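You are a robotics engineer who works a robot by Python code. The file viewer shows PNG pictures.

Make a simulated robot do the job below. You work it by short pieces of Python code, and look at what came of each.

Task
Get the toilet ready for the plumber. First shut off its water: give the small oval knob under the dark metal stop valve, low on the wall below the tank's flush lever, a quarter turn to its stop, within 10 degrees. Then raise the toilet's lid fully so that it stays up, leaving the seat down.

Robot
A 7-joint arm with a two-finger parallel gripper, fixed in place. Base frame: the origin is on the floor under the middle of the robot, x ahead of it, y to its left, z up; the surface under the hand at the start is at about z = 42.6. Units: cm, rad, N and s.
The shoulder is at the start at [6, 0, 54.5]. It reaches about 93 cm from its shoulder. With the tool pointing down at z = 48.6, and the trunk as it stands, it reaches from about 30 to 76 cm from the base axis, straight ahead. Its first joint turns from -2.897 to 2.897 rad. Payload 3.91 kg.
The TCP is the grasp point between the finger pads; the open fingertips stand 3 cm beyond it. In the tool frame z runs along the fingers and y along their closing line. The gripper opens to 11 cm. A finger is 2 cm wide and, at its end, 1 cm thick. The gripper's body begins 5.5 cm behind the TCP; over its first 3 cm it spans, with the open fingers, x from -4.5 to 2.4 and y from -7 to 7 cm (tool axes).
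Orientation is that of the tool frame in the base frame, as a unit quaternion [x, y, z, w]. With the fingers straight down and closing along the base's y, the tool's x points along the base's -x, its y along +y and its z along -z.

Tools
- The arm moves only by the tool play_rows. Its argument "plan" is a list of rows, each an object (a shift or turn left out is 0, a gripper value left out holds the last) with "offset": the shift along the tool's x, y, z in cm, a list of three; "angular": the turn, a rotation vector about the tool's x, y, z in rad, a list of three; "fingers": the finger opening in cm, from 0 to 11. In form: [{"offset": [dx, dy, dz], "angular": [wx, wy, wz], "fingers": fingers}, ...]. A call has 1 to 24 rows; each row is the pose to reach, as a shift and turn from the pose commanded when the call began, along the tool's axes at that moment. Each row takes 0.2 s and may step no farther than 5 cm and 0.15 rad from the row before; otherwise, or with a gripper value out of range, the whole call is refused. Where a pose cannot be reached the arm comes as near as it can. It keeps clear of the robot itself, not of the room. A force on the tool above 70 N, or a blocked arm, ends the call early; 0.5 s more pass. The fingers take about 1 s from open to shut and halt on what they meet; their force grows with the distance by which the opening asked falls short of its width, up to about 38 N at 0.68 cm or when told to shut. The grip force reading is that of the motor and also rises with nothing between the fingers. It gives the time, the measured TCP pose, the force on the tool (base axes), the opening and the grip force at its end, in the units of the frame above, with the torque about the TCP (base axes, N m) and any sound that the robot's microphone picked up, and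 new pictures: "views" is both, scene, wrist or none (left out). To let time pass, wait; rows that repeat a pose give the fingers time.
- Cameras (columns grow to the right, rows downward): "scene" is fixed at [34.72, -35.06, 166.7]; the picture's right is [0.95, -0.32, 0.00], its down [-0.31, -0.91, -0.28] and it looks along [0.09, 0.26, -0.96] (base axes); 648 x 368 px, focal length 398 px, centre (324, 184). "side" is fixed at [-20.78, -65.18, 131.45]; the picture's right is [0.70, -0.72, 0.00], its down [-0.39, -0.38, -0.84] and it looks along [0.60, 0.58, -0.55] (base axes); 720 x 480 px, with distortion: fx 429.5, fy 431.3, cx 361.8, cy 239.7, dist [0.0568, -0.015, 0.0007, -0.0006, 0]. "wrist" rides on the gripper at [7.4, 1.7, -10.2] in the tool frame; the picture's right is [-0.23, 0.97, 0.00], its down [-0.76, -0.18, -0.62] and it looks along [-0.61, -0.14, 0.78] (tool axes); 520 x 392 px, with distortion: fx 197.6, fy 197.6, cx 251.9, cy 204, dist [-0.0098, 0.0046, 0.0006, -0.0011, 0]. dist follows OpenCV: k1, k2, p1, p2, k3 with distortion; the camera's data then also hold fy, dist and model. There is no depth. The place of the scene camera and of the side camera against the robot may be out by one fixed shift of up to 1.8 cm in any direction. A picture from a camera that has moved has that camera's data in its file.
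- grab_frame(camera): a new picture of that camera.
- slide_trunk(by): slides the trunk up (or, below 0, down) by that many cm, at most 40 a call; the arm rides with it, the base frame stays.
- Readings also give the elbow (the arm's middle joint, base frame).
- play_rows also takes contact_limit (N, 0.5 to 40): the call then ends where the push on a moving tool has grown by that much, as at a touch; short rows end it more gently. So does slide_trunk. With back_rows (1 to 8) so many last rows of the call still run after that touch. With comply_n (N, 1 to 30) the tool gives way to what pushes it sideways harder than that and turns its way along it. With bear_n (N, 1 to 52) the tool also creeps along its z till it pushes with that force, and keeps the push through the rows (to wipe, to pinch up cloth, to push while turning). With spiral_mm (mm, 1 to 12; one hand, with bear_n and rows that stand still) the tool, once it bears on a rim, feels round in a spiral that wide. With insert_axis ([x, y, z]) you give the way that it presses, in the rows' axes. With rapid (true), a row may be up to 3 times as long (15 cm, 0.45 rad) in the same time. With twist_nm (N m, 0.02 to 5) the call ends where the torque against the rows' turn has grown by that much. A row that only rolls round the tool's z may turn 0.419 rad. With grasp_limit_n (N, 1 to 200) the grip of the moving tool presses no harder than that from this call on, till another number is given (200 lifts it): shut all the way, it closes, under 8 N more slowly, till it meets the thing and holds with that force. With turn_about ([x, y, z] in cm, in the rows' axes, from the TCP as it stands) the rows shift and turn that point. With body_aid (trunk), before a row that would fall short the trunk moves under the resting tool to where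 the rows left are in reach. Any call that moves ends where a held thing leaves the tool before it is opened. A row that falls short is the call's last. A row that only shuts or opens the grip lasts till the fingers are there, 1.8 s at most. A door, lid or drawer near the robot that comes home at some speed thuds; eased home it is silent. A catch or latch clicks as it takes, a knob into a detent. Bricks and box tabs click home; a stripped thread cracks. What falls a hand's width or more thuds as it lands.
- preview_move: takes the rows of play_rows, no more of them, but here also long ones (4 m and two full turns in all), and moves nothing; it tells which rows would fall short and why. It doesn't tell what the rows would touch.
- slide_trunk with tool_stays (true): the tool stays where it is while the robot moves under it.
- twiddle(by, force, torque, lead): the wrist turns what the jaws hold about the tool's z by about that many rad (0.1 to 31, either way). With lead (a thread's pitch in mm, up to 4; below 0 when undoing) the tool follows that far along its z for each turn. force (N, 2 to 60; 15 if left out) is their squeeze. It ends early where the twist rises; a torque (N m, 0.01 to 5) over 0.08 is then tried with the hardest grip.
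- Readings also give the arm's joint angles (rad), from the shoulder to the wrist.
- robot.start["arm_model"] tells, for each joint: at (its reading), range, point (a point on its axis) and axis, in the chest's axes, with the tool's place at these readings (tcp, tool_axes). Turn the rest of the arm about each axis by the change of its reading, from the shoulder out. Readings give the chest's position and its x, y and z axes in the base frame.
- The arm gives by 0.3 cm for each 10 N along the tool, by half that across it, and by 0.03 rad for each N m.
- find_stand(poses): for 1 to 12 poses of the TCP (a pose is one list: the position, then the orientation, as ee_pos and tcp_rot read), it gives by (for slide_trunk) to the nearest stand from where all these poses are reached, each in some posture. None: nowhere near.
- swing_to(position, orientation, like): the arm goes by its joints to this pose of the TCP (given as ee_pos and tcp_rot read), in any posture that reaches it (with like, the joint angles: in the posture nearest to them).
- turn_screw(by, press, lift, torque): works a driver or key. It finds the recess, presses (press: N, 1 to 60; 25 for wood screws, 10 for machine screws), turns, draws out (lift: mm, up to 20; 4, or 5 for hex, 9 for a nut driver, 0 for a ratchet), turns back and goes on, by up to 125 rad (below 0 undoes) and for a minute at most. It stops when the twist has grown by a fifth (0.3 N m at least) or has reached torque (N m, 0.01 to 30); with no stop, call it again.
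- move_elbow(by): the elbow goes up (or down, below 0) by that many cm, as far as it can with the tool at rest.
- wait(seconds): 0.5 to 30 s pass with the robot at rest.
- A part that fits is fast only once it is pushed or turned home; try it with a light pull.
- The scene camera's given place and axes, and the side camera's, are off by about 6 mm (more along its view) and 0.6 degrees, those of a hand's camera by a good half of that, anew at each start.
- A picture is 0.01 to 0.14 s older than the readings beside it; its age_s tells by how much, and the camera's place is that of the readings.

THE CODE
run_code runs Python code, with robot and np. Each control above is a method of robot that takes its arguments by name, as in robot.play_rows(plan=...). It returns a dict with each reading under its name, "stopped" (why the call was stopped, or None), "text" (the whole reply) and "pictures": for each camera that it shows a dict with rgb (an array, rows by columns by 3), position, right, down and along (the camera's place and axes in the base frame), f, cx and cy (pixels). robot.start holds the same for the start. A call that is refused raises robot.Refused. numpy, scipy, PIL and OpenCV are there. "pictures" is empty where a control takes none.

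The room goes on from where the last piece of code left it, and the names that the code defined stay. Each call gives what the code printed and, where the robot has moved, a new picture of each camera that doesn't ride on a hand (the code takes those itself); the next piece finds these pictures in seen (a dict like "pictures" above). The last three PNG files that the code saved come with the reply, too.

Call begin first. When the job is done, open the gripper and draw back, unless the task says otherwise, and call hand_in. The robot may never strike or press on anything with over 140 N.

Request:
begin()

```text
The code runs in /workdir/runs/start0.
clock: 0.0
ee_pos: [45.01, 0.66, 83.17]
tcp_rot: [0.0, 1.0, 0.0, 0.0]
ft_force: [-0.4, 0.2, -0.5]
ft_torque: [-0.01, -0.01, 0.01]
opening: 10.99
grip_force: 0.0
joint angles: [0.063, 0.065, 0.084, 1.262, -0.005, 1.815, 0.019]
elbow: [12.23, -0.21, 91.31]
trunk travel left (down, up): [-10.0, 9.0]
chest position: [0.01, 0.12, 54.5]
chest axes: [[1.0, 0.0, -0.0013], [0.0, 1.0, -0.0011], [0.0013, 0.0011, 1.0]]
at 0 s; pictures: scene, side
```

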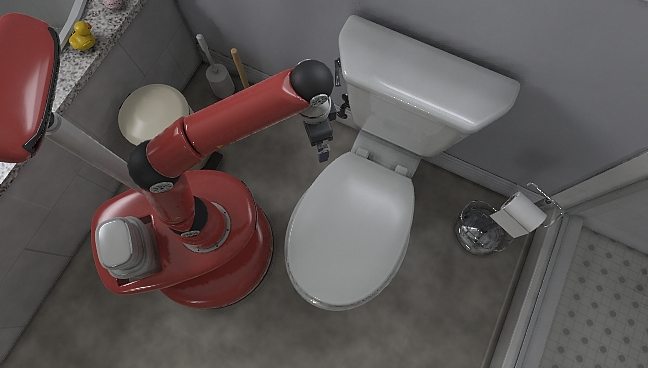

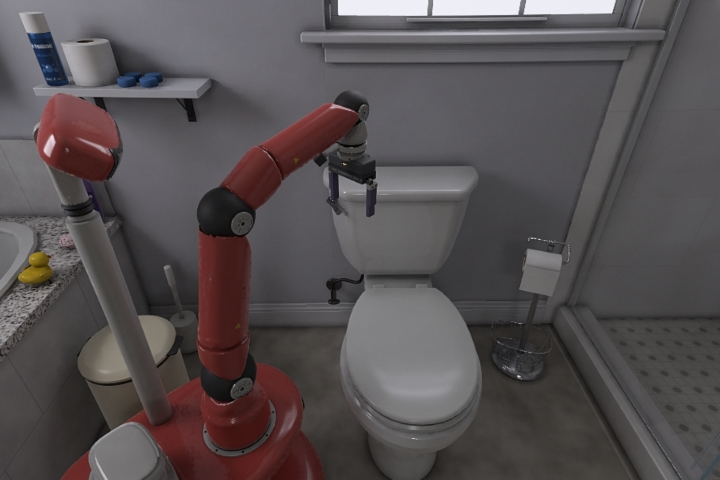

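```python
import numpy as np, cv2
from PIL import Image
print({k:(v if k!='pictures' else None) for k,v in robot.start.items()})
for k,v in robot.start['pictures'].items():
    print(k,{a:b for a,b in v.items() if a!='rgb'})
w=robot.grab_frame(camera='wrist')
print(w.keys())
print({a:b for a,b in w['pictures']['wrist'].items() if a!='rgb'})
def save(name,rgb,box=None,s=1):
    im=Image.fromarray(rgb)
    if box: im=im.crop(box)
    im=im.resize((int(im.width*s),int(im.height*s)),Image.BICUBIC)
    im.save(name)
save('w.png',w['pictures']['wrist']['rgb'],s=2)
save('a.png',robot.start['pictures']['side']['rgb'],(290,150,500,470),4)
save('b.png',robot.start['pictures']['scene']['rgb'],(260,0,540,330),3.5)
```

```text
{'stopped': None, 'text': 'clock: 0.0\nee_pos: [45.01, 0.66, 83.17]\ntcp_rot: [0.0, 1.0, 0.0, 0.0]\nft_force: [-0.4, 0.2, -0.5]\nft_torque: [-0.01, -0.01, 0.01]\nopening: 10.99\ngrip_force: 0.0\njoint angles: [0.063, 0.065, 0.084, 1.262, -0.005, 1.815, 0.019]\nelbow: [12.23, -0.21, 91.31]\ntrunk travel left (down, up): [-10.0, 9.0]\nchest position: [0.01, 0.12, 54.5]\nchest axes: [[1.0, 0.0, -0.0013], [0.0, 1.0, -0.0011], [0.0013, 0.0011, 1.0]]', 'clock': 0.0, 'ee_pos': [45.01, 0.66, 83.17], 'tcp_rot': [0.0, 1.0, 0.0, 0.0], 'ft_force': [-0.4, 0.2, -0.5], 'ft_torque': [-0.01, -0.01, 0.01], 'opening': 10.99, 'grip_force': 0.0, 'joint angles': [0.063, 0.065, 0.084, 1.262, -0.005, 1.815, 0.019], 'elbow': [12.23, -0.21, 91.31], 'trunk travel left (down, up)': [-10.0, 9.0], 'chest position': [0.01, 0.12, 54.5], 'chest axes': [[1.0, 0.0, -0.0013], [0.0, 1.0, -0.0011], [0.0013, 0.0011, 1.0]], 'pictures': None, 'arm_model': {'at': [0.0637, 0.0651, 0.08412, 1.2617, -0.00541, 1.81444, 0.01955], 'range': [[-2.86234, 2.86234], [-1.46608, 2.05949], [-2.56563, 2.56563], [0.03491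, 2.56563], [-2.86234, 2.86234], [-2.00713, 2.00713], [-3.00197, 3.00197]], 'point': [[5.95, -0.04, -16.72], [5.93, -0.06, 0.03], [6.64, -0.12, 11.24], [12.1, -0.18, 37.15], [21.9, -0.02, 43.53], [44.7, 0.41, 49.24], [44.71, 0.42, 42.24]], 'axis': [[0.0013, 0.0011, -1.0], [0.0637, 0.998, 0.0012], [0.0636, -0.0052, 0.998], [-0.0203, 0.9998, 0.0065], [0.9698, 0.0181, 0.243], [-0.019, 0.9998, 0.0014], [0.0018, 0.0014, -1.0]], 'slides': [False, False, False, False, False, False, False], 'tcp': [44.73, 0.43, 28.74], 'tool_axes': [[-1.0, 0.0006, -0.0018], [0.0006, 1.0, 0.0014], [0.0018, 0.0014, -1.0]]}}
scene {'position': array([ 34.72, -35.06, 166.7 ]), 'right': array([ 0.946 , -0.3241,  0.    ]), 'down': array([-0.3113, -0.9086, -0.2783]), 'along': array([ 0.0902,  0.2633, -0.9605]), 'f': 398.0, 'cx': 324.0, 'cy': 184.0, 'age_s': 0.095}
wrist {'position': array([37.59,  2.27, 93.25]), 'right': array([ 2.273e-01,  9.738e-01, -2.000e-04]), 'down': array([ 0.7621, -0.1777,  0.6225]), 'along': array([ 0.6063, -0.1416, -0.7826]), 'f': 197.6, 'cx': 251.9, 'cy': 204.0, 'fy': 197.6, 'dist': array([-0.0098,  0.0046,  0.0006, -0.0011,  0.    ]), 'model': 'radial', 'age_s': 0.04}
side {'position': array([-20.78, -65.18, 131.45]), 'right': array([ 0.6951, -0.7189,  0.    ]), 'down': array([-0.3926, -0.3796, -0.8377]), 'along': array([ 0.6022,  0.5823, -0.5461]), 'f': 429.5, 'cx': 361.8, 'cy': 239.7, 'fy': 431.3, 'dist': array([ 0.0568, -0.015 ,  0.0007, -0.0006,  0.    ]), 'model': 'radial', 'age_s': 0.101}
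dict_keys(['stopped', 'text', 'taken', 'pictures'])
{'position': array([37.59,  2.27, 93.25]), 'right': array([ 2.273e-01,  9.738e-01, -2.000e-04]), 'down': array([ 0.7621, -0.1777,  0.6225]), 'along': array([ 0.6063, -0.1416, -0.7826]), 'f': 197.6, 'cx': 251.9, 'cy': 204.0, 'fy': 197.6, 'dist': array([-0.0098,  0.0046,  0.0006, -0.0011,  0.    ]), 'model': 'radial', 'age_s': 0.04}
at 0 s; pictures: w.png, a.png, b.png
```

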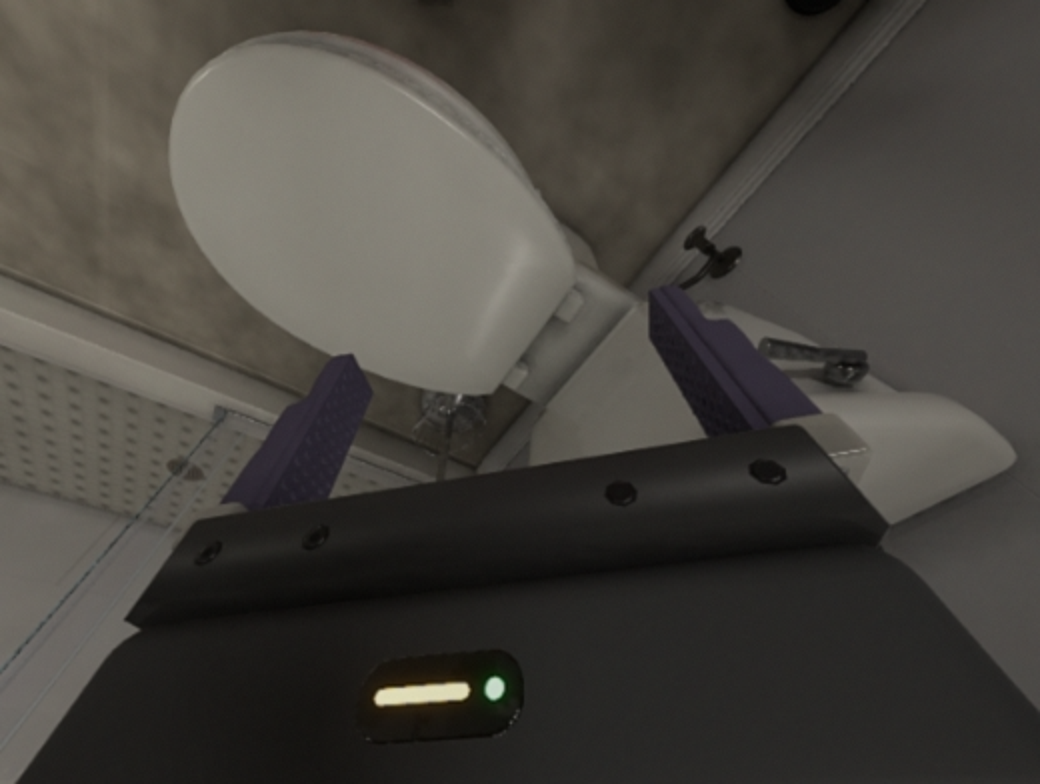

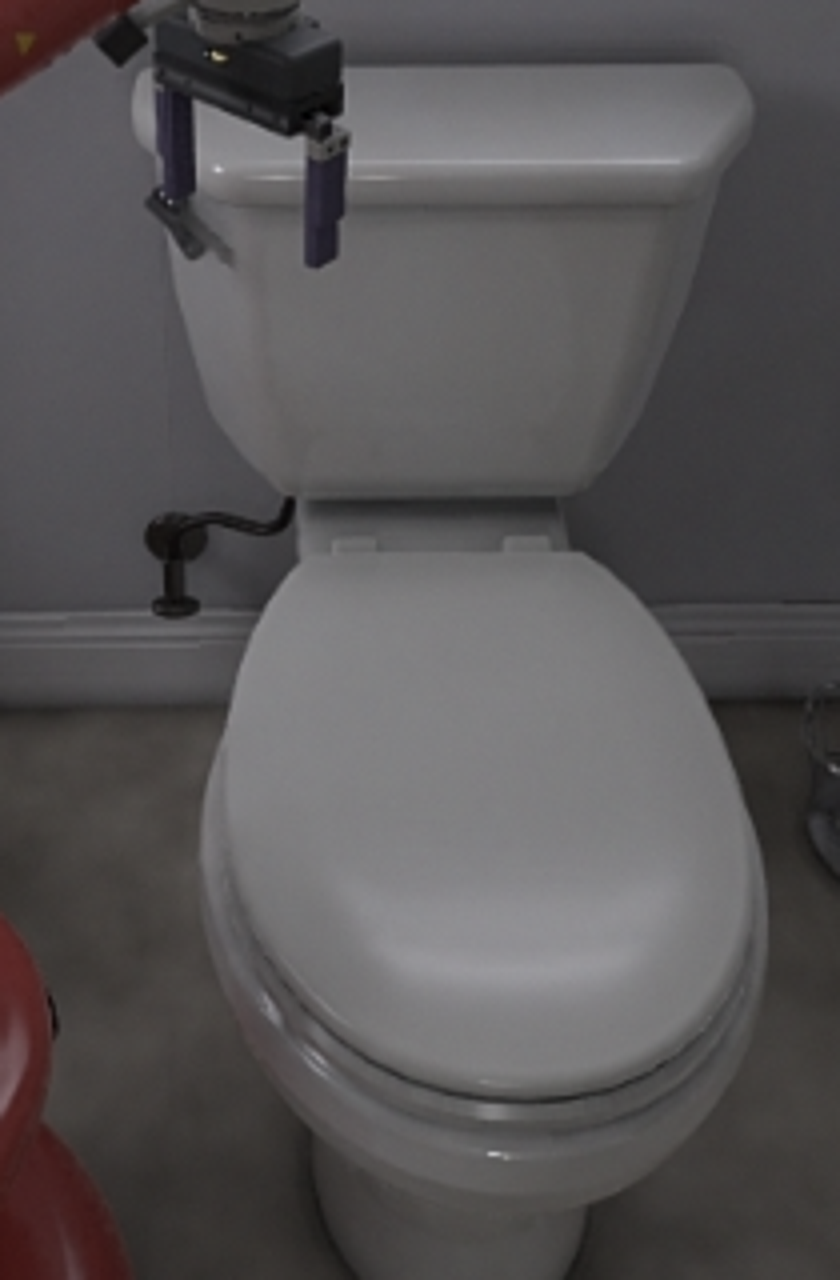

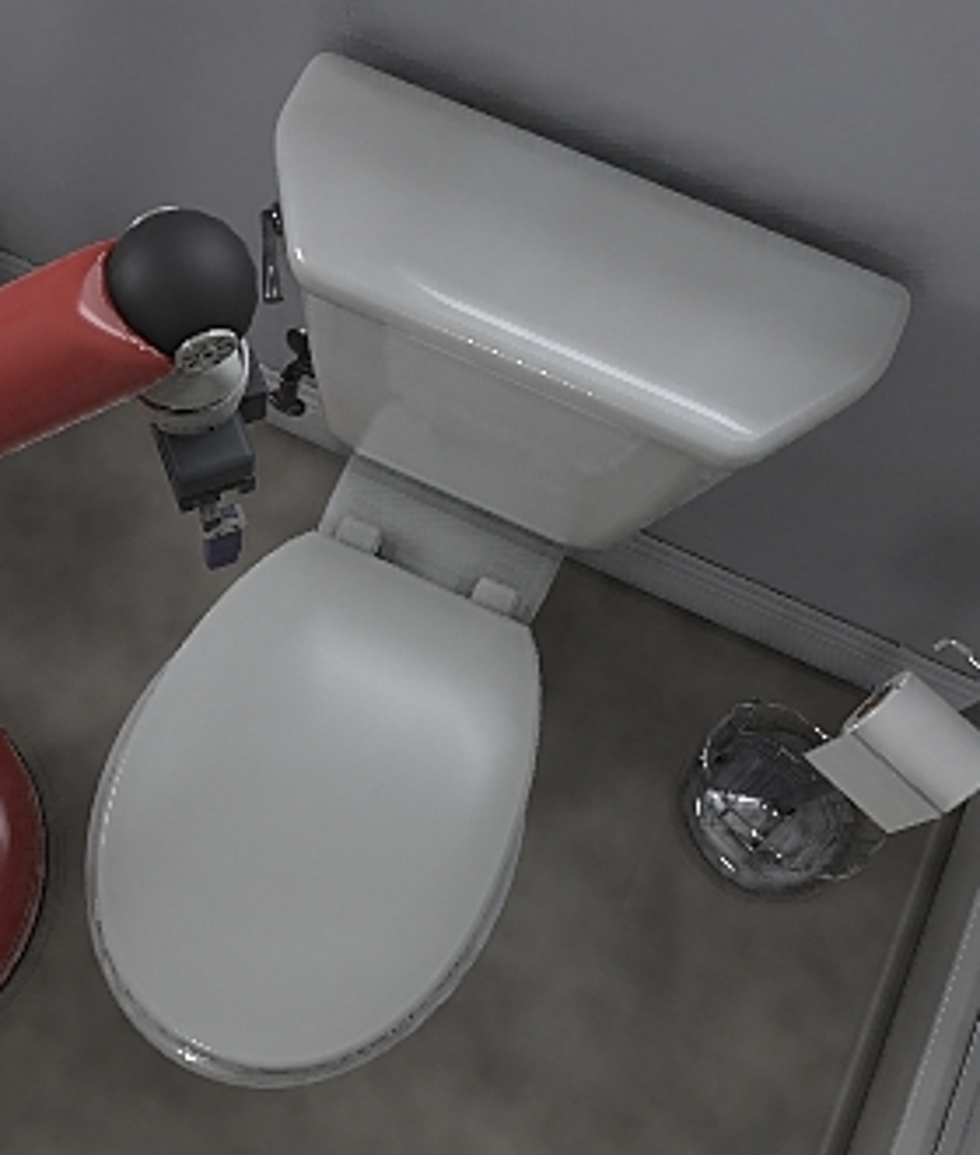

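```python
from scipy.spatial.transform import Rotation as R
np.set_printoptions(precision=3,suppress=True)
def KD(c):
    K=np.array([[c['f'],0,c['cx']],[0,c.get('fy',c['f']),c['cy']],[0,0,1.]])
    return K,np.array(c.get('dist',np.zeros(5)),float)
def CR(c): return np.array([c['right'],c['down'],c['along']],float)
def ray(c,uv):
    K,D=KD(c)
    p=cv2.undistortPoints(np.array([[uv]],float),K,D)[0,0]
    d=CR(c).T@np.array([p[0],p[1],1]); return np.array(c['position'],float),d/np.linalg.norm(d)
def proj(c,P):
    K,D=KD(c); P=np.atleast_2d(np.array(P,float))
    q=(P-c['position'])@CR(c).T
    return cv2.projectPoints(q,np.zeros(3),np.zeros(3),K,D)[0][:,0]
def tri(obs):
    A=np.zeros((3,3));b=np.zeros(3);rs=[ray(c,uv) for c,uv in obs]
    for o,d in rs:
        M=np.eye(3)-np.outer(d,d);A+=M;b+=M@o
    P=np.linalg.solve(A,b)
    return P,[round(float(np.linalg.norm(np.cross(P-o,d))),2) for o,d in rs]
def onz(c,uv,z):
    o,d=ray(c,uv); return o+d*(z-o[2])/d[2]
S0=robot.start['pictures']['scene'];D0=robot.start['pictures']['side'];W0=w['pictures']['wrist']
sa=lambda x,y:(290+x/4-.5+.125,150+y/4-.5+.125)
sb=lambda x,y:(260+x/3.5-.5+.14,y/3.5-.5+.14)
sw=lambda x,y:(x/2-.25,y/2-.25)
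print('knob',tri([(D0,sa(175,607)),(S0,sb(287,405)),(W0,sw(696,238))]))
print('flange',tri([(D0,sa(175,537)),(W0,sw(727,262))]))
print('hingeL',tri([(D0,sa(354,543)),(S0,sb(358,533)),(W0,sw(571,304))]))
print('hingeR',tri([(D0,sa(526,541)),(S0,sb(494,594)),(W0,sw(516,375))]))
print('lid backL',tri([(D0,sa(305,555)),(S0,sb(315,532))]))
print('lid backR',tri([(D0,sa(584,552)),(S0,sb(530,628))]))
print('tank FL',tri([(D0,sa(220,170)),(S0,sb(299,256))]))
print('tank FR',tri([(D0,sa(690,165)),(S0,sb(748,440))]))
print('tank BR',tri([(D0,sa(732,66)),(S0,sb(908,290))]))
print('lever tip',tri([(D0,sa(195,252)),(S0,sb(272,298)),(W0,sw(765,347))]))
for uv in [(20,708),(200,706),(720,700),(800,700)]: print('floor line',onz(D0,sa(*uv),0))
for uv in [(600,575),(860,690),(270,425)]: print('floor line S',onz(S0,sb(*uv),0))
for uv in [(510,1095),(230,780),(752,860)]: print('lid',onz(D0,sa(*uv),42))
for uv in [(190,1060),(100,880),(520,830)]: print('lid S',onz(S0,sb(*uv),42))
```

```text
knob (array([64.568, 31.455, 18.691]), [1.04, 0.74, 0.4])
flange (array([68.083, 35.52 , 23.367]), [0.7, 0.7])
hingeL (array([61.365,  5.97 , 42.822]), [0.7, 0.82, 0.19])
hingeR (array([71.337, -3.758, 42.552]), [0.7, 0.87, 0.4])
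lid backL (array([57.471,  7.414, 43.112]), [0.92, 0.92])
lid backR (array([73.232, -8.172, 43.156]), [0.69, 0.69])
tank FL (array([58.607, 18.233, 73.193]), [0.36, 0.36])
tank FR (array([84.52 , -6.335, 72.822]), [0.68, 0.68])
tank BR (array([100.702,   0.514,  73.681]), [0.48, 0.48])
lever tip (array([56.799, 18.814, 66.685]), [0.7, 0.34, 0.44])
floor line [55.631 48.577  0.   ]
floor line [69.125 34.944  0.   ]
floor line [108.606  -4.374   0.   ]
floor line [114.581 -10.453   0.   ]
floor line S [98.195  4.03   0.   ]
floor line S [122.634 -20.197   0.   ]
floor line S [65.606 37.069  0.   ]
lid [ 31.514 -32.268  42.   ]
lid [36.946 -3.713 42.   ]
lid [ 56.026 -33.225  42.   ]
lid S [ 31.561 -34.942  42.   ]
lid S [ 28.862 -17.813  42.   ]
lid S [ 65.861 -25.78   42.   ]
at 0 s; pictures: none, as the robot has not moved
```

```python
N=np.array([1,1,0])/2**.5; T=np.array([1,-1,0])/2**.5; Z=np.array([0,0,1.])
def room(P): P=np.array(P,float); return np.stack([P@T,P@N,P@Z],-1)
def base(t,n,z): return t*T+n*N+z*Z
AM=robot.start['arm_model']
def fk(q,chest=(0.01,0.12,54.5)):
    Rm=np.eye(3);p=np.zeros(3);pts=[]
    for i in range(7):
        pt=np.array(AM['point'][i]);ax=np.array(AM['axis'][i]);ax=ax/np.linalg.norm(ax)
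        pts.append(Rm@pt+p)
        Ri=R.from_rotvec(ax*(q[i]-AM['at'][i])).as_matrix()
        p=Rm@(pt-Ri@pt)+p;Rm=Rm@Ri
    pts.append(Rm@np.array(AM['tcp'])+p)
    C=np.array(robot.start['chest axes']).T
    return np.array(pts)@C.T+np.array(chest), C@Rm@np.array(AM['tool_axes']).T
print(fk(robot.start['joint angles']))
print('plunger top',room(onz(S0,(234,51),45)),'brush base',room(onz(S0,(222,88),0)),'plunger base',room(onz(S0,(250,95),0)))
print('brush top',tri([(S0,(200,37)),(D0,(167,267))]))
print('bin',tri([(S0,(155,115)),(D0,(130,347))]))
print('pedal',room(onz(S0,(213,160),2)))
save('a.png',S0['rgb'],(100,0,360,220),4)
save('b.png',D0['rgb'],(300,255,380,325),12)
```

```text
(array([[  5.938,   0.062,  37.772],
       [  5.94 ,   0.06 ,  54.522],
       [  6.664,   0.013,  65.732],
       [ 12.155,  -0.015,  91.635],
       [ 21.964,   0.158,  98.   ],
       [ 44.772,   0.608, 103.676],
       [ 44.768,   0.612,  96.675],
       [ 44.76 ,   0.612,  83.175]]), array([[-1.   , -0.001, -0.   ],
       [-0.001,  1.   ,  0.001],
       [ 0.   ,  0.001, -1.   ]]))
plunger top [-16.12   61.315  45.   ] brush base [-35.455  64.196   0.   ] plunger base [-21.889  66.771   0.   ]
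brush top (array([20.777, 70.103, 38.806]), [0.83, 0.83])
bin (array([-2.786, 45.851, 35.227]), [0.49, 0.49])
pedal [-20.178  31.057   2.   ]
at 0 s; pictures: a.png, b.png
```

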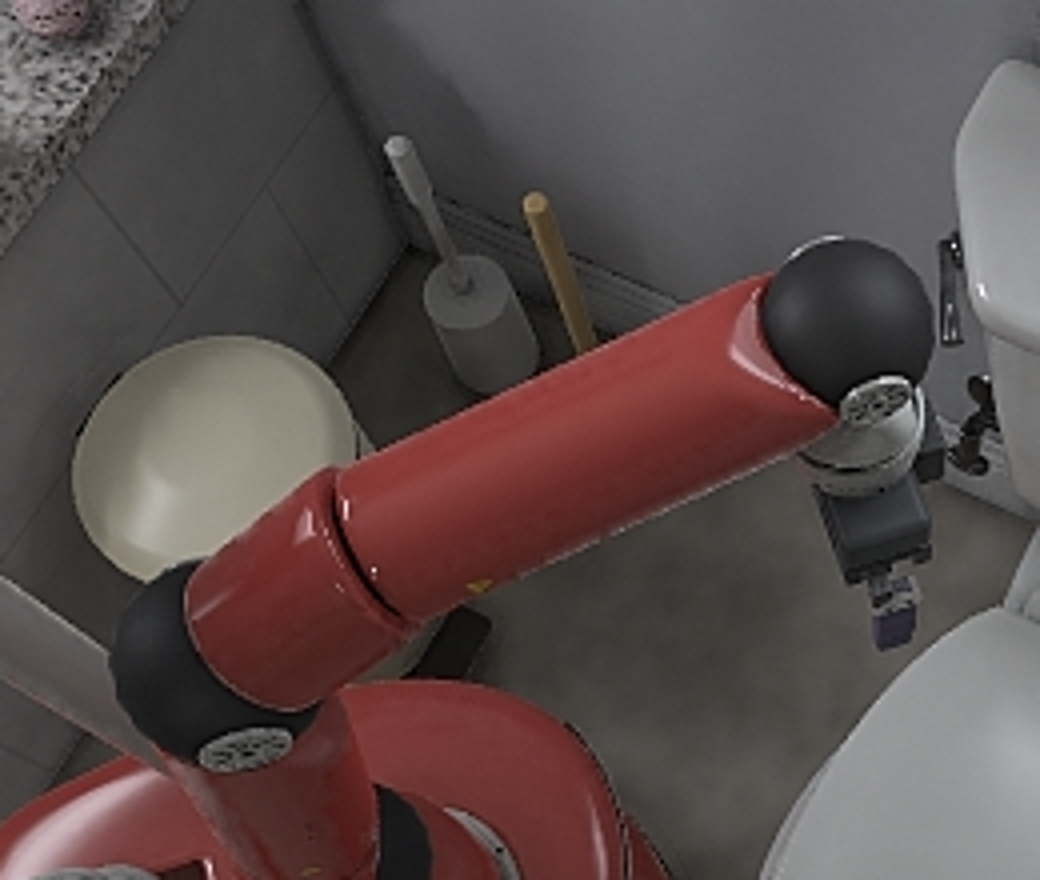

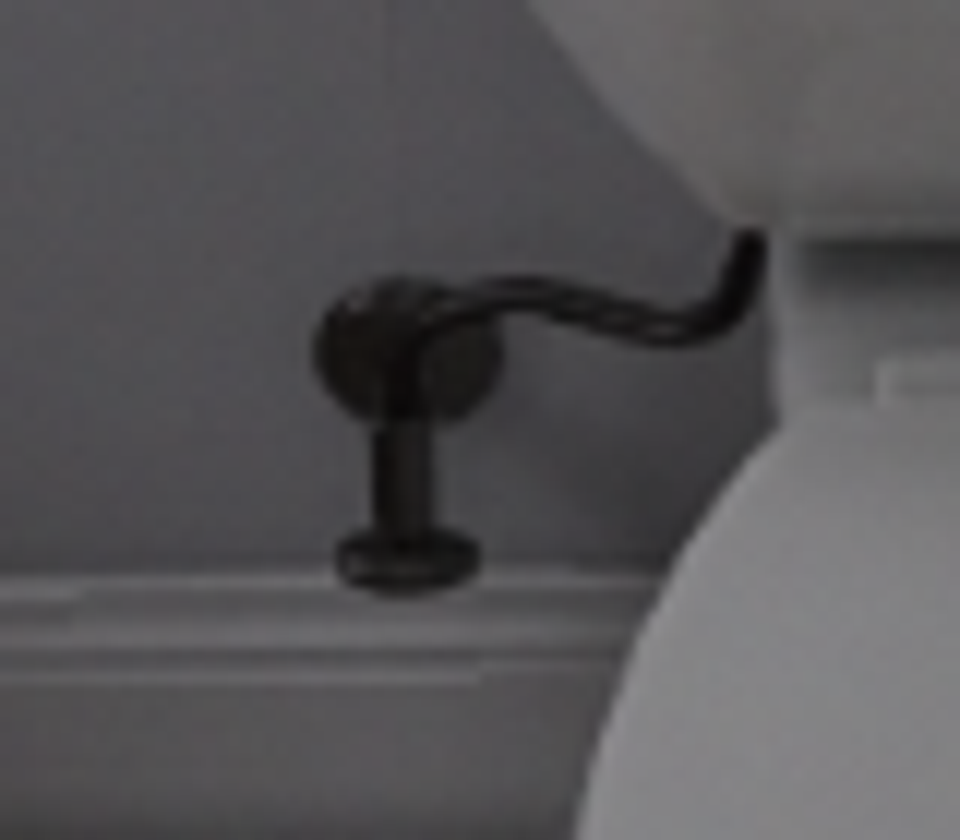

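```python
ST=dict(robot.start)
def upd(r):
    global ST
    if 'ee_pos' in r: ST=r
    return r
def cur(): return np.array(ST['ee_pos'],float),R.from_quat(ST['tcp_rot']).as_matrix()
def ori(yaw,pitch,roll=0):
    # yaw (deg): 0 = into wall, + = toward +t (right); pitch: deg below the horizontal; roll 0: camera beneath
    y=np.radians(yaw);p=np.radians(pitch)
    h=np.cos(y)*N+np.sin(y)*T
    z=np.cos(p)*h-np.sin(p)*Z
    x=-np.sin(p)*h-np.cos(p)*Z
    M=np.stack([x,np.cross(z,x),z],1)
    return M@R.from_rotvec([0,0,np.radians(roll)]).as_matrix()
def rows_for(poses,fingers=None,p0=None,R0=None):
    if p0 is None: p0,R0=cur()
    out=[]
    for p,M in poses:
        r={'offset':[float(v) for v in R0.T@(np.array(p)-p0)],'angular':[float(v) for v in R.from_matrix(R0.T@M).as_rotvec()]}
        if fingers is not None: r['fingers']=float(fingers)
        out.append(r)
    return out
def interp(p1,R1,step=3,astep=0.09,p0=None,R0=None,nmin=1):
    if p0 is None: p0,R0=cur()
    rv=R.from_matrix(R0.T@R1).as_rotvec()
    n=int(max(nmin,np.ceil(np.linalg.norm(p1-p0)/step),np.ceil(np.linalg.norm(rv)/astep)))
    return [(p0+(p1-p0)*k/n,R0@R.from_rotvec(rv*k/n).as_matrix()) for k in range(1,n+1)]
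def show(r=None):
    r=r or ST
    p=np.array(r['ee_pos']);M=R.from_quat(r['tcp_rot']).as_matrix()
    z=room(M[:,2])
    print('t=%.1f stop=%s room'%(r['clock'],r['stopped']),room(p),'yaw %.1f pitch %.1f'%(np.degrees(np.arctan2(z[0],z[1])),np.degrees(-np.arcsin(z[2]))),'F',room(r['ft_force']),'Tq',room(r['ft_torque']),'open',r['opening'],'gf',r['grip_force'],'q',r['joint angles'],'elb',room(r['elbow']),'chest z',r['chest position'][2])
    for l in r['text'].split('\n'):
        if l.split(':')[0] not in ('clock','ee_pos','tcp_rot','ft_force','ft_torque','opening','grip_force','joint angles','elbow','trunk travel left (down, up)','chest position','chest axes'): print('   >',l)
def play(poses,fingers=None,**kw):
    for i in range(0,len(poses),24):
        r=upd(robot.play_rows(plan=rows_for(poses[i:i+24],fingers),**kw))
        if r['stopped']: break
    show(r);return r
def goto(p1,R1,fingers=None,step=3,astep=0.09,**kw):
    return play(interp(np.array(p1,float),R1,step,astep),fingers,**kw)
def prev(poses):
    r=robot.preview_move(plan=rows_for(poses));print(r['text']);return r
def snap(cam='wrist'):
    return robot.grab_frame(camera=cam)['pictures'][cam]
def bright(rgb,g=0.6): return (255*(rgb/255.)**g).astype(np.uint8)
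print(ori(45,90))
prev([(base(12,38,68),ori(15,80)),(base(12,48,45),ori(15,55)),(base(16,54,30),ori(15,40))])
```

```text
[[-1. -0.  0.]
 [-0.  1.  0.]
 [-0.  0. -1.]]
every row is in reach
at 0 s; pictures: scene, side
```

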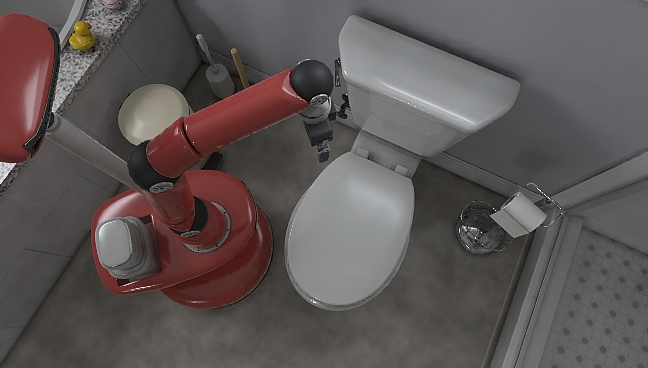

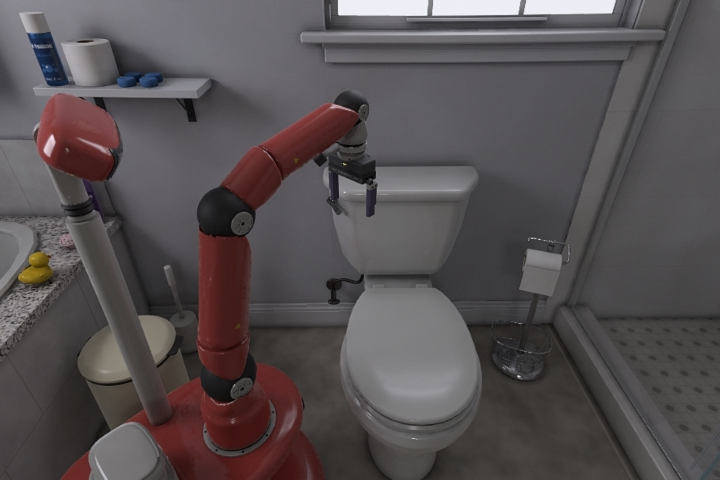

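```python
goto(base(12,38,68),ori(15,80))
W1=snap()
goto(base(11,46,45),ori(15,55))
W2=snap()
save('w1.png',bright(W1['rgb']),s=2);save('w2.png',bright(W2['rgb']),s=2)
```

```text
t=3.0 stop=None room [12.014 37.965 67.9  ] yaw 16.3 pitch 80.3 F [-0.071 -0.212 -0.8  ] Tq [-0.014  0.028  0.   ] open 10.99 gf 0.0 q [-0.173, -0.209, 0.328, 1.988, 0.073, 1.18, -0.044] elb [ 0.884  1.45  91.68 ] chest z 54.5
   > joints allow a turn about the tool's z of: [3.316, -3.142]
t=6.7 stop=None room [10.967 46.125 45.11 ] yaw 14.3 pitch 54.8 F [-0.707  0.141  0.4  ] Tq [ 0.042  0.    -0.02 ] open 10.99 gf 0.1 q [-1.206, 0.225, -0.586, 2.457, -0.382, -0.129, 0.543] elb [ 1.676 15.563 90.45 ] chest z 54.55
   > joints allow a turn about the tool's z of: [4.363, -4.712]
at 7 s; pictures: scene, side, w1.png, w2.png
```

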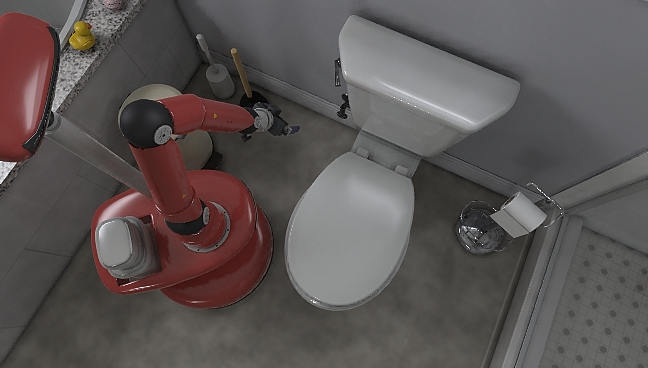

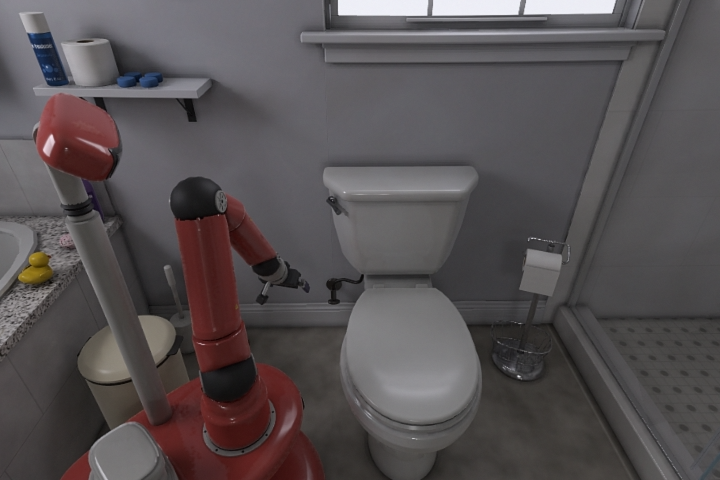

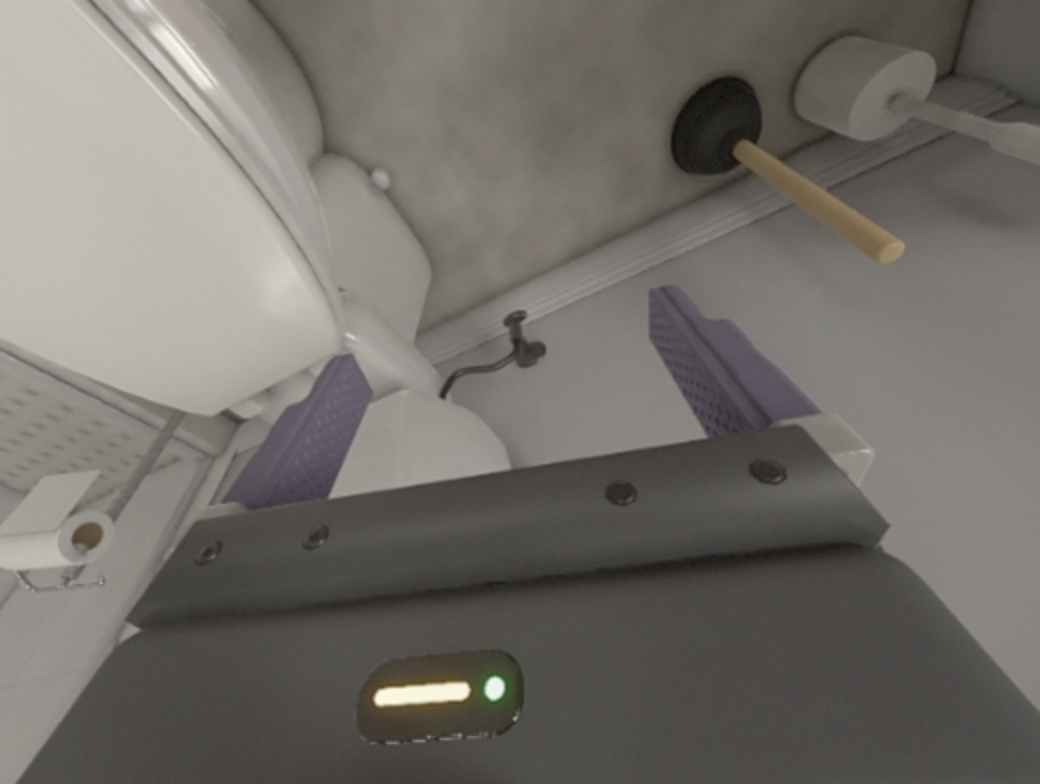

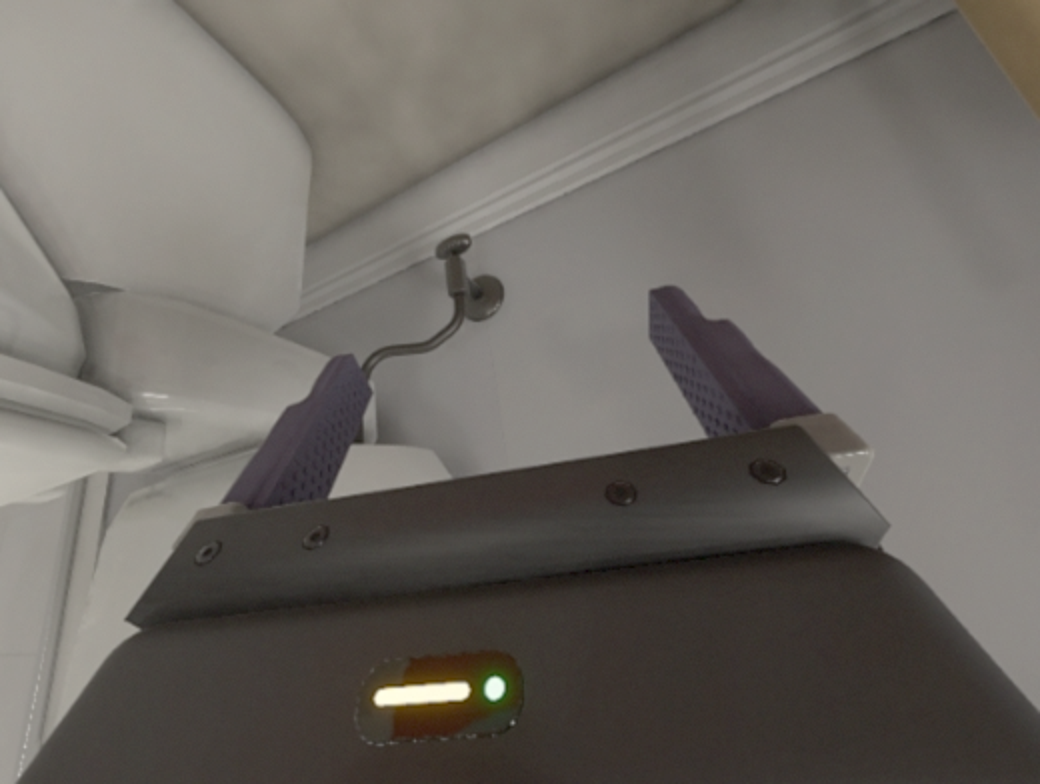

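```python
print(room(tri([(W1,sw(515,317)),(W2,sw(454,246)),(W0,sw(696,238))])[0]))
print('plunger top',room(tri([(W1,sw(890,250)),(S0,(234,50))])[0]), 'base',room(onz(W1,sw(712,122),3)))
prev([(base(16,54,32),ori(15,40)),(base(19,58,24),ori(15,25))])
goto(base(16,54,32),ori(15,40),step=2.5)
W3=snap()
save('w1.png',bright(W3['rgb']),s=2)
```

```text
[23.792 68.397 17.762]
plunger top [-18.069  63.618  41.273] base [-15.917  60.314   3.   ]
every row is in reach
t=9.2 stop=None room [16.136 53.924 32.21 ] yaw 15.2 pitch 40.1 F [-0.212 -0.495 -0.9  ] Tq [ 0.014 -0.     0.   ] open 10.99 gf 0.1 q [-1.049, 0.838, -0.538, 2.302, -0.194, -0.806, 0.525] elb [-1.57 33.8  77.32] chest z 54.55
   > joints allow a turn about the tool's z of: [5.061, -5.061]
at 9 s; pictures: scene, side, w1.png
```

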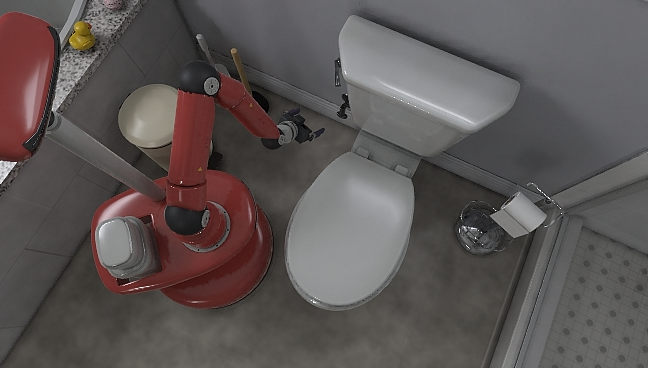

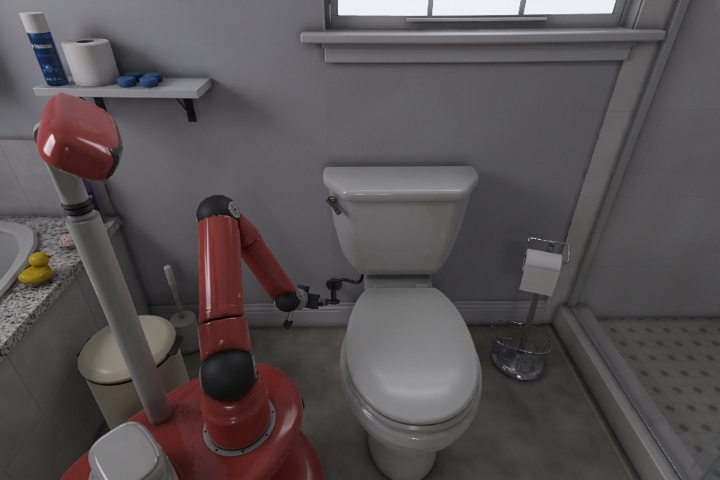

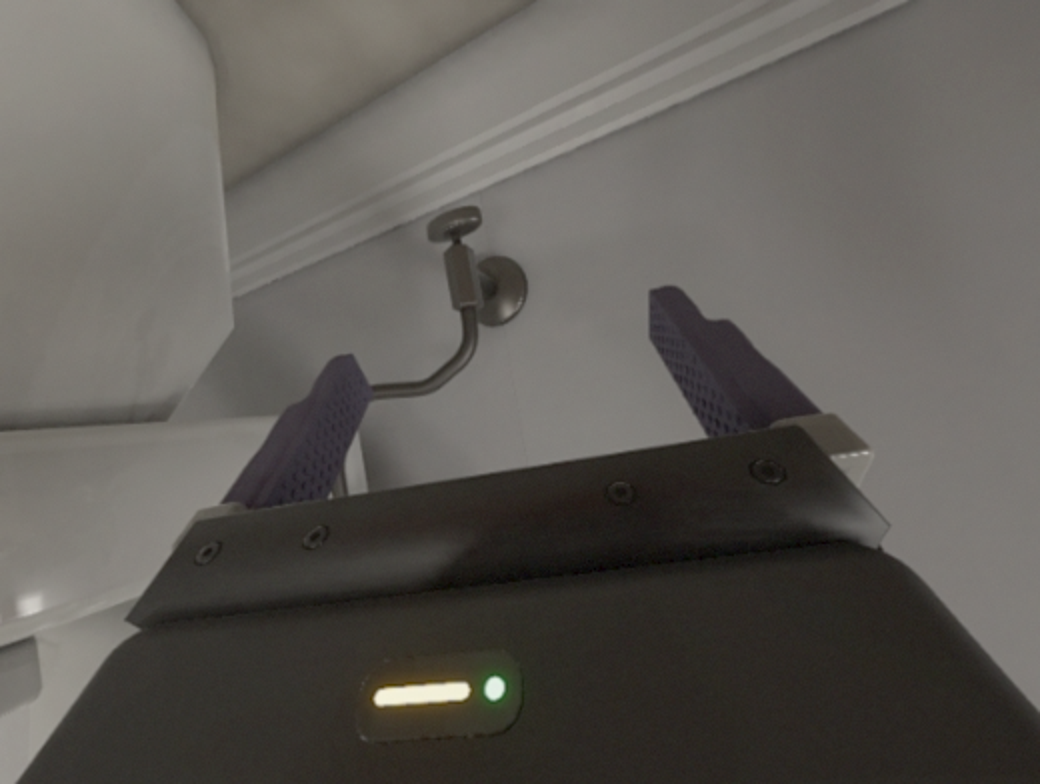

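```python
KN=base(23.8,68.4,17.8)
def crop(c,P,name,half=40,s=10,g=0.6):
    u,v=proj(c,P)[0];u=int(round(u));v=int(round(v))
    box=(u-half,v-half,u+half,v+half)
    save(name,bright(c['rgb'],g),box,s);print(name,'box',box,'scale',s);return box
goto(base(21,61,26),ori(10,35),step=2)
W4=snap()
goto(base(20,61,19),ori(10,25),step=2)
W5=snap()
b4=crop(W4,KN+Z*3,'w1.png',50,9);b5=crop(W5,KN+Z*3,'w2.png',50,9);save('w3.png',bright(W5['rgb']),s=2)
```

```text
t=11.0 stop=None room [20.775 60.882 25.77 ] yaw 10.3 pitch 34.7 F [-0.424  0.424 -0.3  ] Tq [0.014 0.042 0.01 ] open 10.99 gf 0.1 q [-0.888, 1.1, -0.499, 2.0, -0.271, -0.923, 0.553] elb [ 2.659 39.188 68.55 ] chest z 54.46
   > joints allow a turn about the tool's z of: [5.061, -4.887]
t=12.1 stop=None room [20.124 60.953 19.13 ] yaw 10.1 pitch 25.2 F [-1.202  0.495 -0.3  ] Tq [ 0.028 -0.028  0.04 ] open 10.99 gf 0.2 q [-0.878, 1.339, -0.442, 1.899, -0.047, -1.183, 0.48] elb [ 2.758 41.535 59.9  ] chest z 54.38
   > joints allow a turn about the tool's z of: [4.712, -4.538]
w1.png box (189, 98, 289, 198) scale 9
w2.png box (192, 150, 292, 250) scale 9
at 12 s; pictures: scene, side, w1.png, w2.png, w3.png
```

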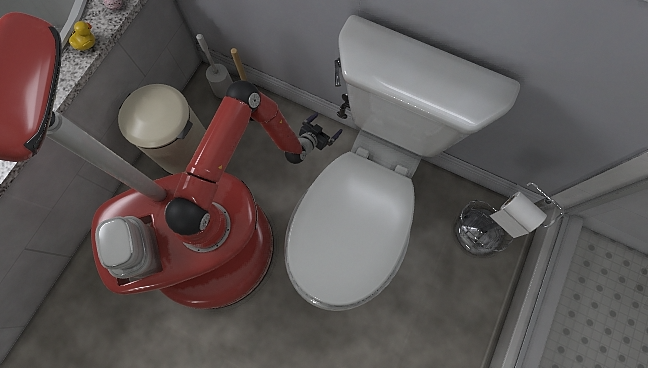

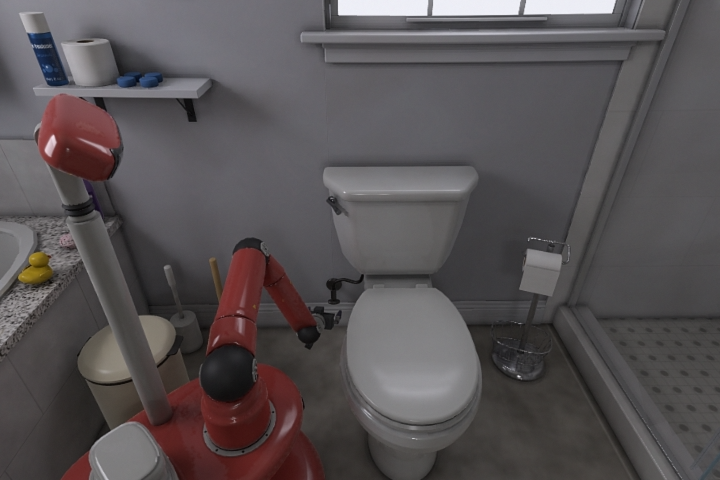

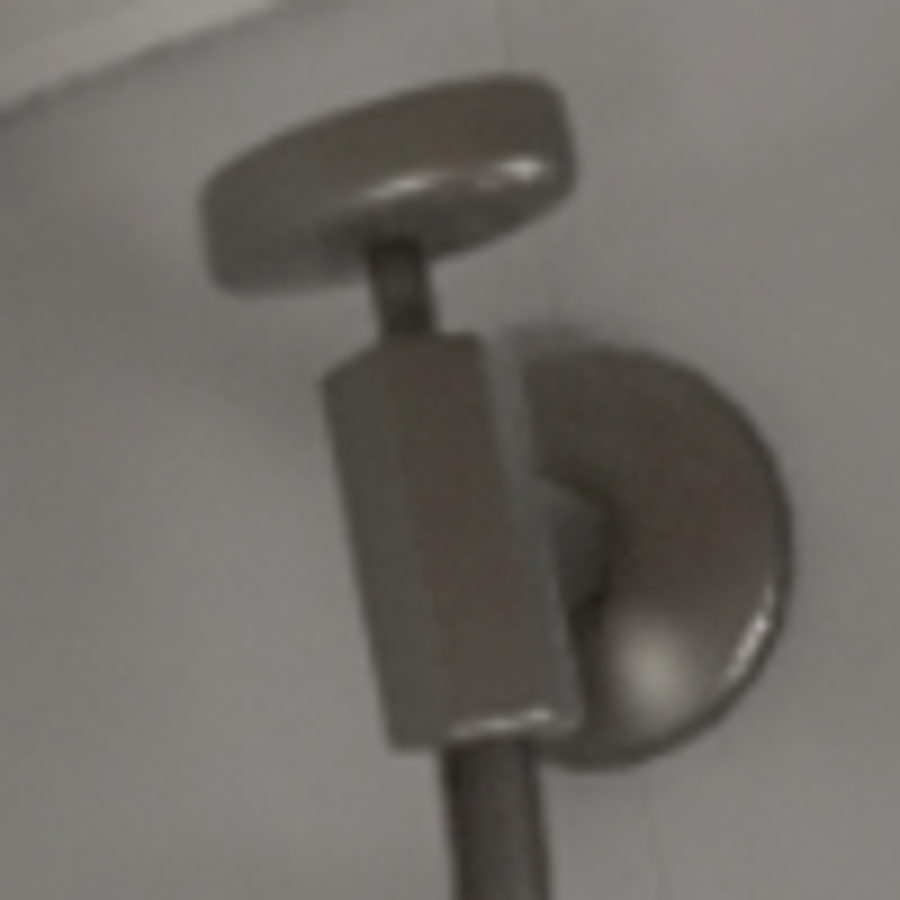

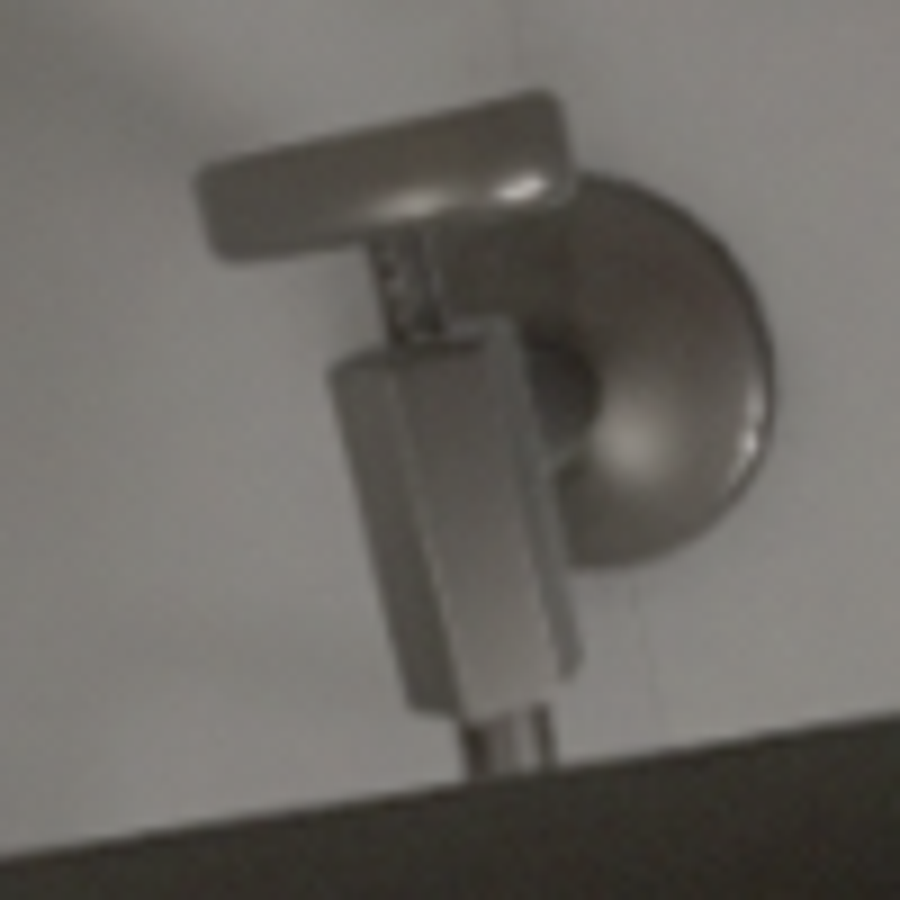

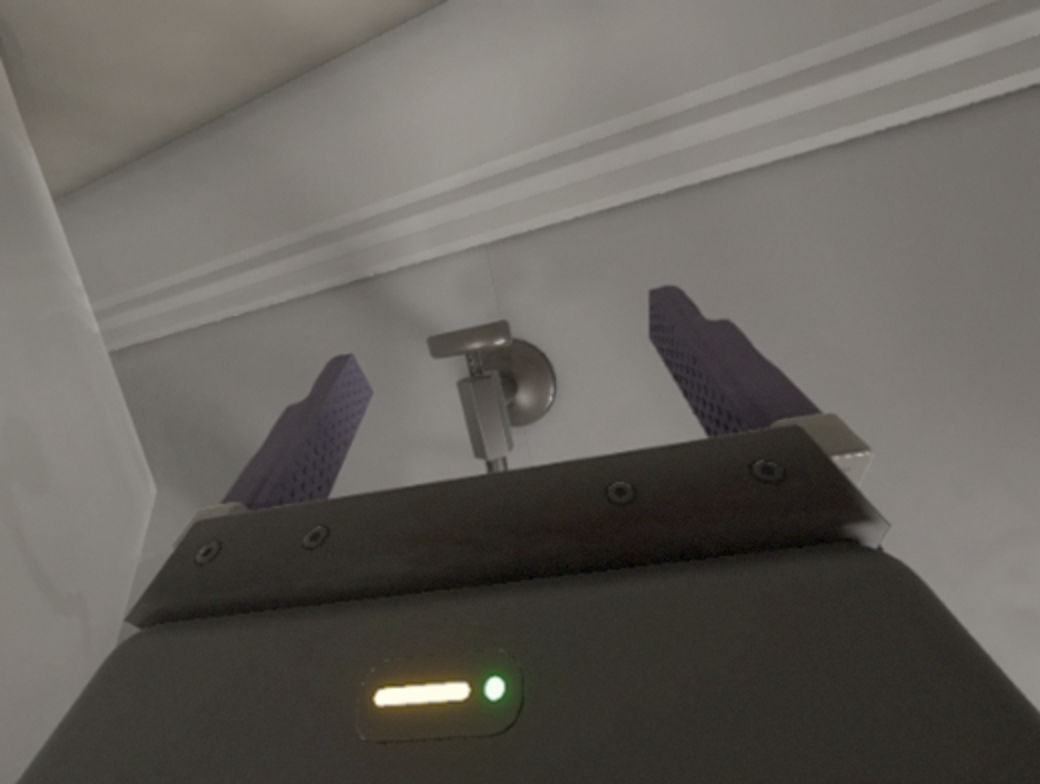

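```python
def uc(box,s,x,y): return (box[0]+(x+.5)/s-.5,box[1]+(y+.5)/s-.5)
P,e=tri([(W4,uc(b4,9,388,185)),(W5,uc(b5,9,386,177)),(W3,sw(455,224)),(W2,sw(454,246)),(W1,sw(515,317))]);print(room(P),e)
KN=P
for c,b,a1,a2 in [(W4,b4,(203,240),(570,130)),(W5,b5,(203,218),(568,140))]:
    for a in (a1,a2):
        o,d=ray(c,uc(b,9,*a));print(room(o+d*((P-o)@N)/(d@N)))
print('cam',room(W4['position']),room(W5['position']))
for pit in (0,10,20,30):
  for yaw in (-40,-30,-20,-10,0,20,45,60,75,90):
    M=ori(yaw,pit);r=robot.find_stand(poses=[list(KN-M[:,2]*1)+list(R.from_matrix(M).as_quat())])
    print(pit,yaw,r['text'].replace('\n',' | '))
```

```text
[23.884 68.446 17.6  ] [0.1, 0.11, 0.09, 0.11, 0.16]
[26.41  68.446 17.583]
[21.755 68.446 17.674]
[26.247 68.446 17.526]
[21.626 68.446 17.511]
cam [17.02  48.755 25.63 ] [16.249 49.002 16.9  ]
0 -40 by: -10.0
0 -30 by: -10.0
0 -20 by: -10.0
0 -10 by: -10.0
0 0 by: -10.0
0 20 by: -10.0
0 45 by: -10.0
0 60 by: -10.0
0 75 by: -10.0
0 90 by: None
10 -40 by: -10.0
10 -30 by: -10.0
10 -20 by: -10.0
10 -10 by: -10.0
10 0 by: 0.0
10 20 by: 0.0
10 45 by: -10.0
10 60 by: -10.0
10 75 by: -10.0
10 90 by: -10.0
20 -40 by: -10.0
20 -30 by: -10.0
20 -20 by: -10.0
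20 -10 by: 0.0
20 0 by: 0.0
20 20 by: 0.0
20 45 by: 0.0
20 60 by: -10.0
20 75 by: -10.0
20 90 by: -10.0
30 -40 by: -10.0
30 -30 by: -10.0
30 -20 by: -10.0
30 -10 by: 0.0
30 0 by: 0.0
30 20 by: 0.0
30 45 by: 0.0
30 60 by: -10.0
30 75 by: -10.0
30 90 by: -10.0
at 12 s; pictures: scene, side
```

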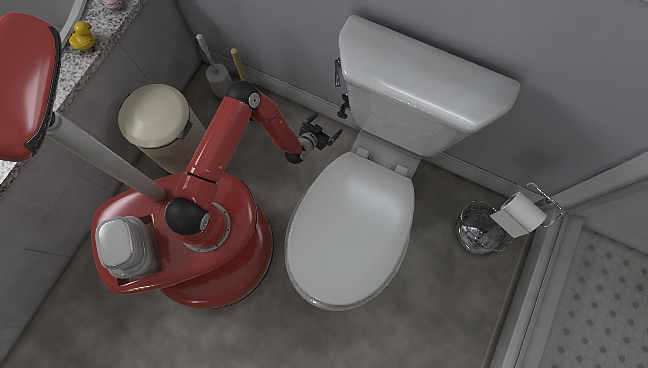

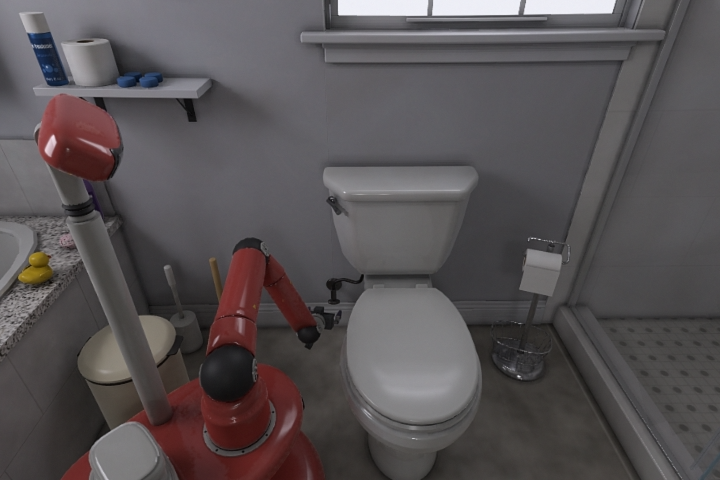

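```python
print('pedestal top back',*[room(x) if i==0 else x for i,x in enumerate(tri([(W3,sw(233,325)),(W5,sw(156,490)),(W2,sw(300,312))]))])
print('pedestal floor',room(onz(W2,sw(310,150),0)),room(onz(W3,sw(212,55),0)),room(onz(W1,sw(432,270),0)),room(onz(W1,sw(385,190),0)),room(onz(W1,sw(322,140),0)))
print('flange',*[room(x) if i==0 else x for i,x in enumerate(tri([(W3,sw(528,289)),(W4,uc(b4,9,795,545)),(W5,uc(b5,9,777,385)),(W2,sw(504,296))]))])
r=upd(robot.slide_trunk(by=-9.5,tool_stays=True));show(r)
prev([(base(21,60,17),ori(10,5))])
```

```text
pedestal top back [42.071 62.947 21.819] [0.19, 0.08, 0.12]
pedestal floor [39.177 61.802  0.   ] [39.916 62.934  0.   ] [38.384 60.877  0.   ] [36.6   44.213  0.   ] [40.489 33.405  0.   ]
flange [21.151 75.089 21.848] [0.02, 0.13, 0.11, 0.13]
t=14.2 stop=None room [20.103 60.988 19.14 ] yaw 10.2 pitch 25.3 F [-0.99  -0.141 -0.3  ] Tq [ 0.007  0.049 -0.03 ] open 10.99 gf 0.2 q [-0.92, 1.108, -0.51, 2.053, -0.148, -1.115, 0.51] elb [ 1.457 39.273 59.13 ] chest z 45.26
every row is in reach
at 14 s; pictures: scene, side
```

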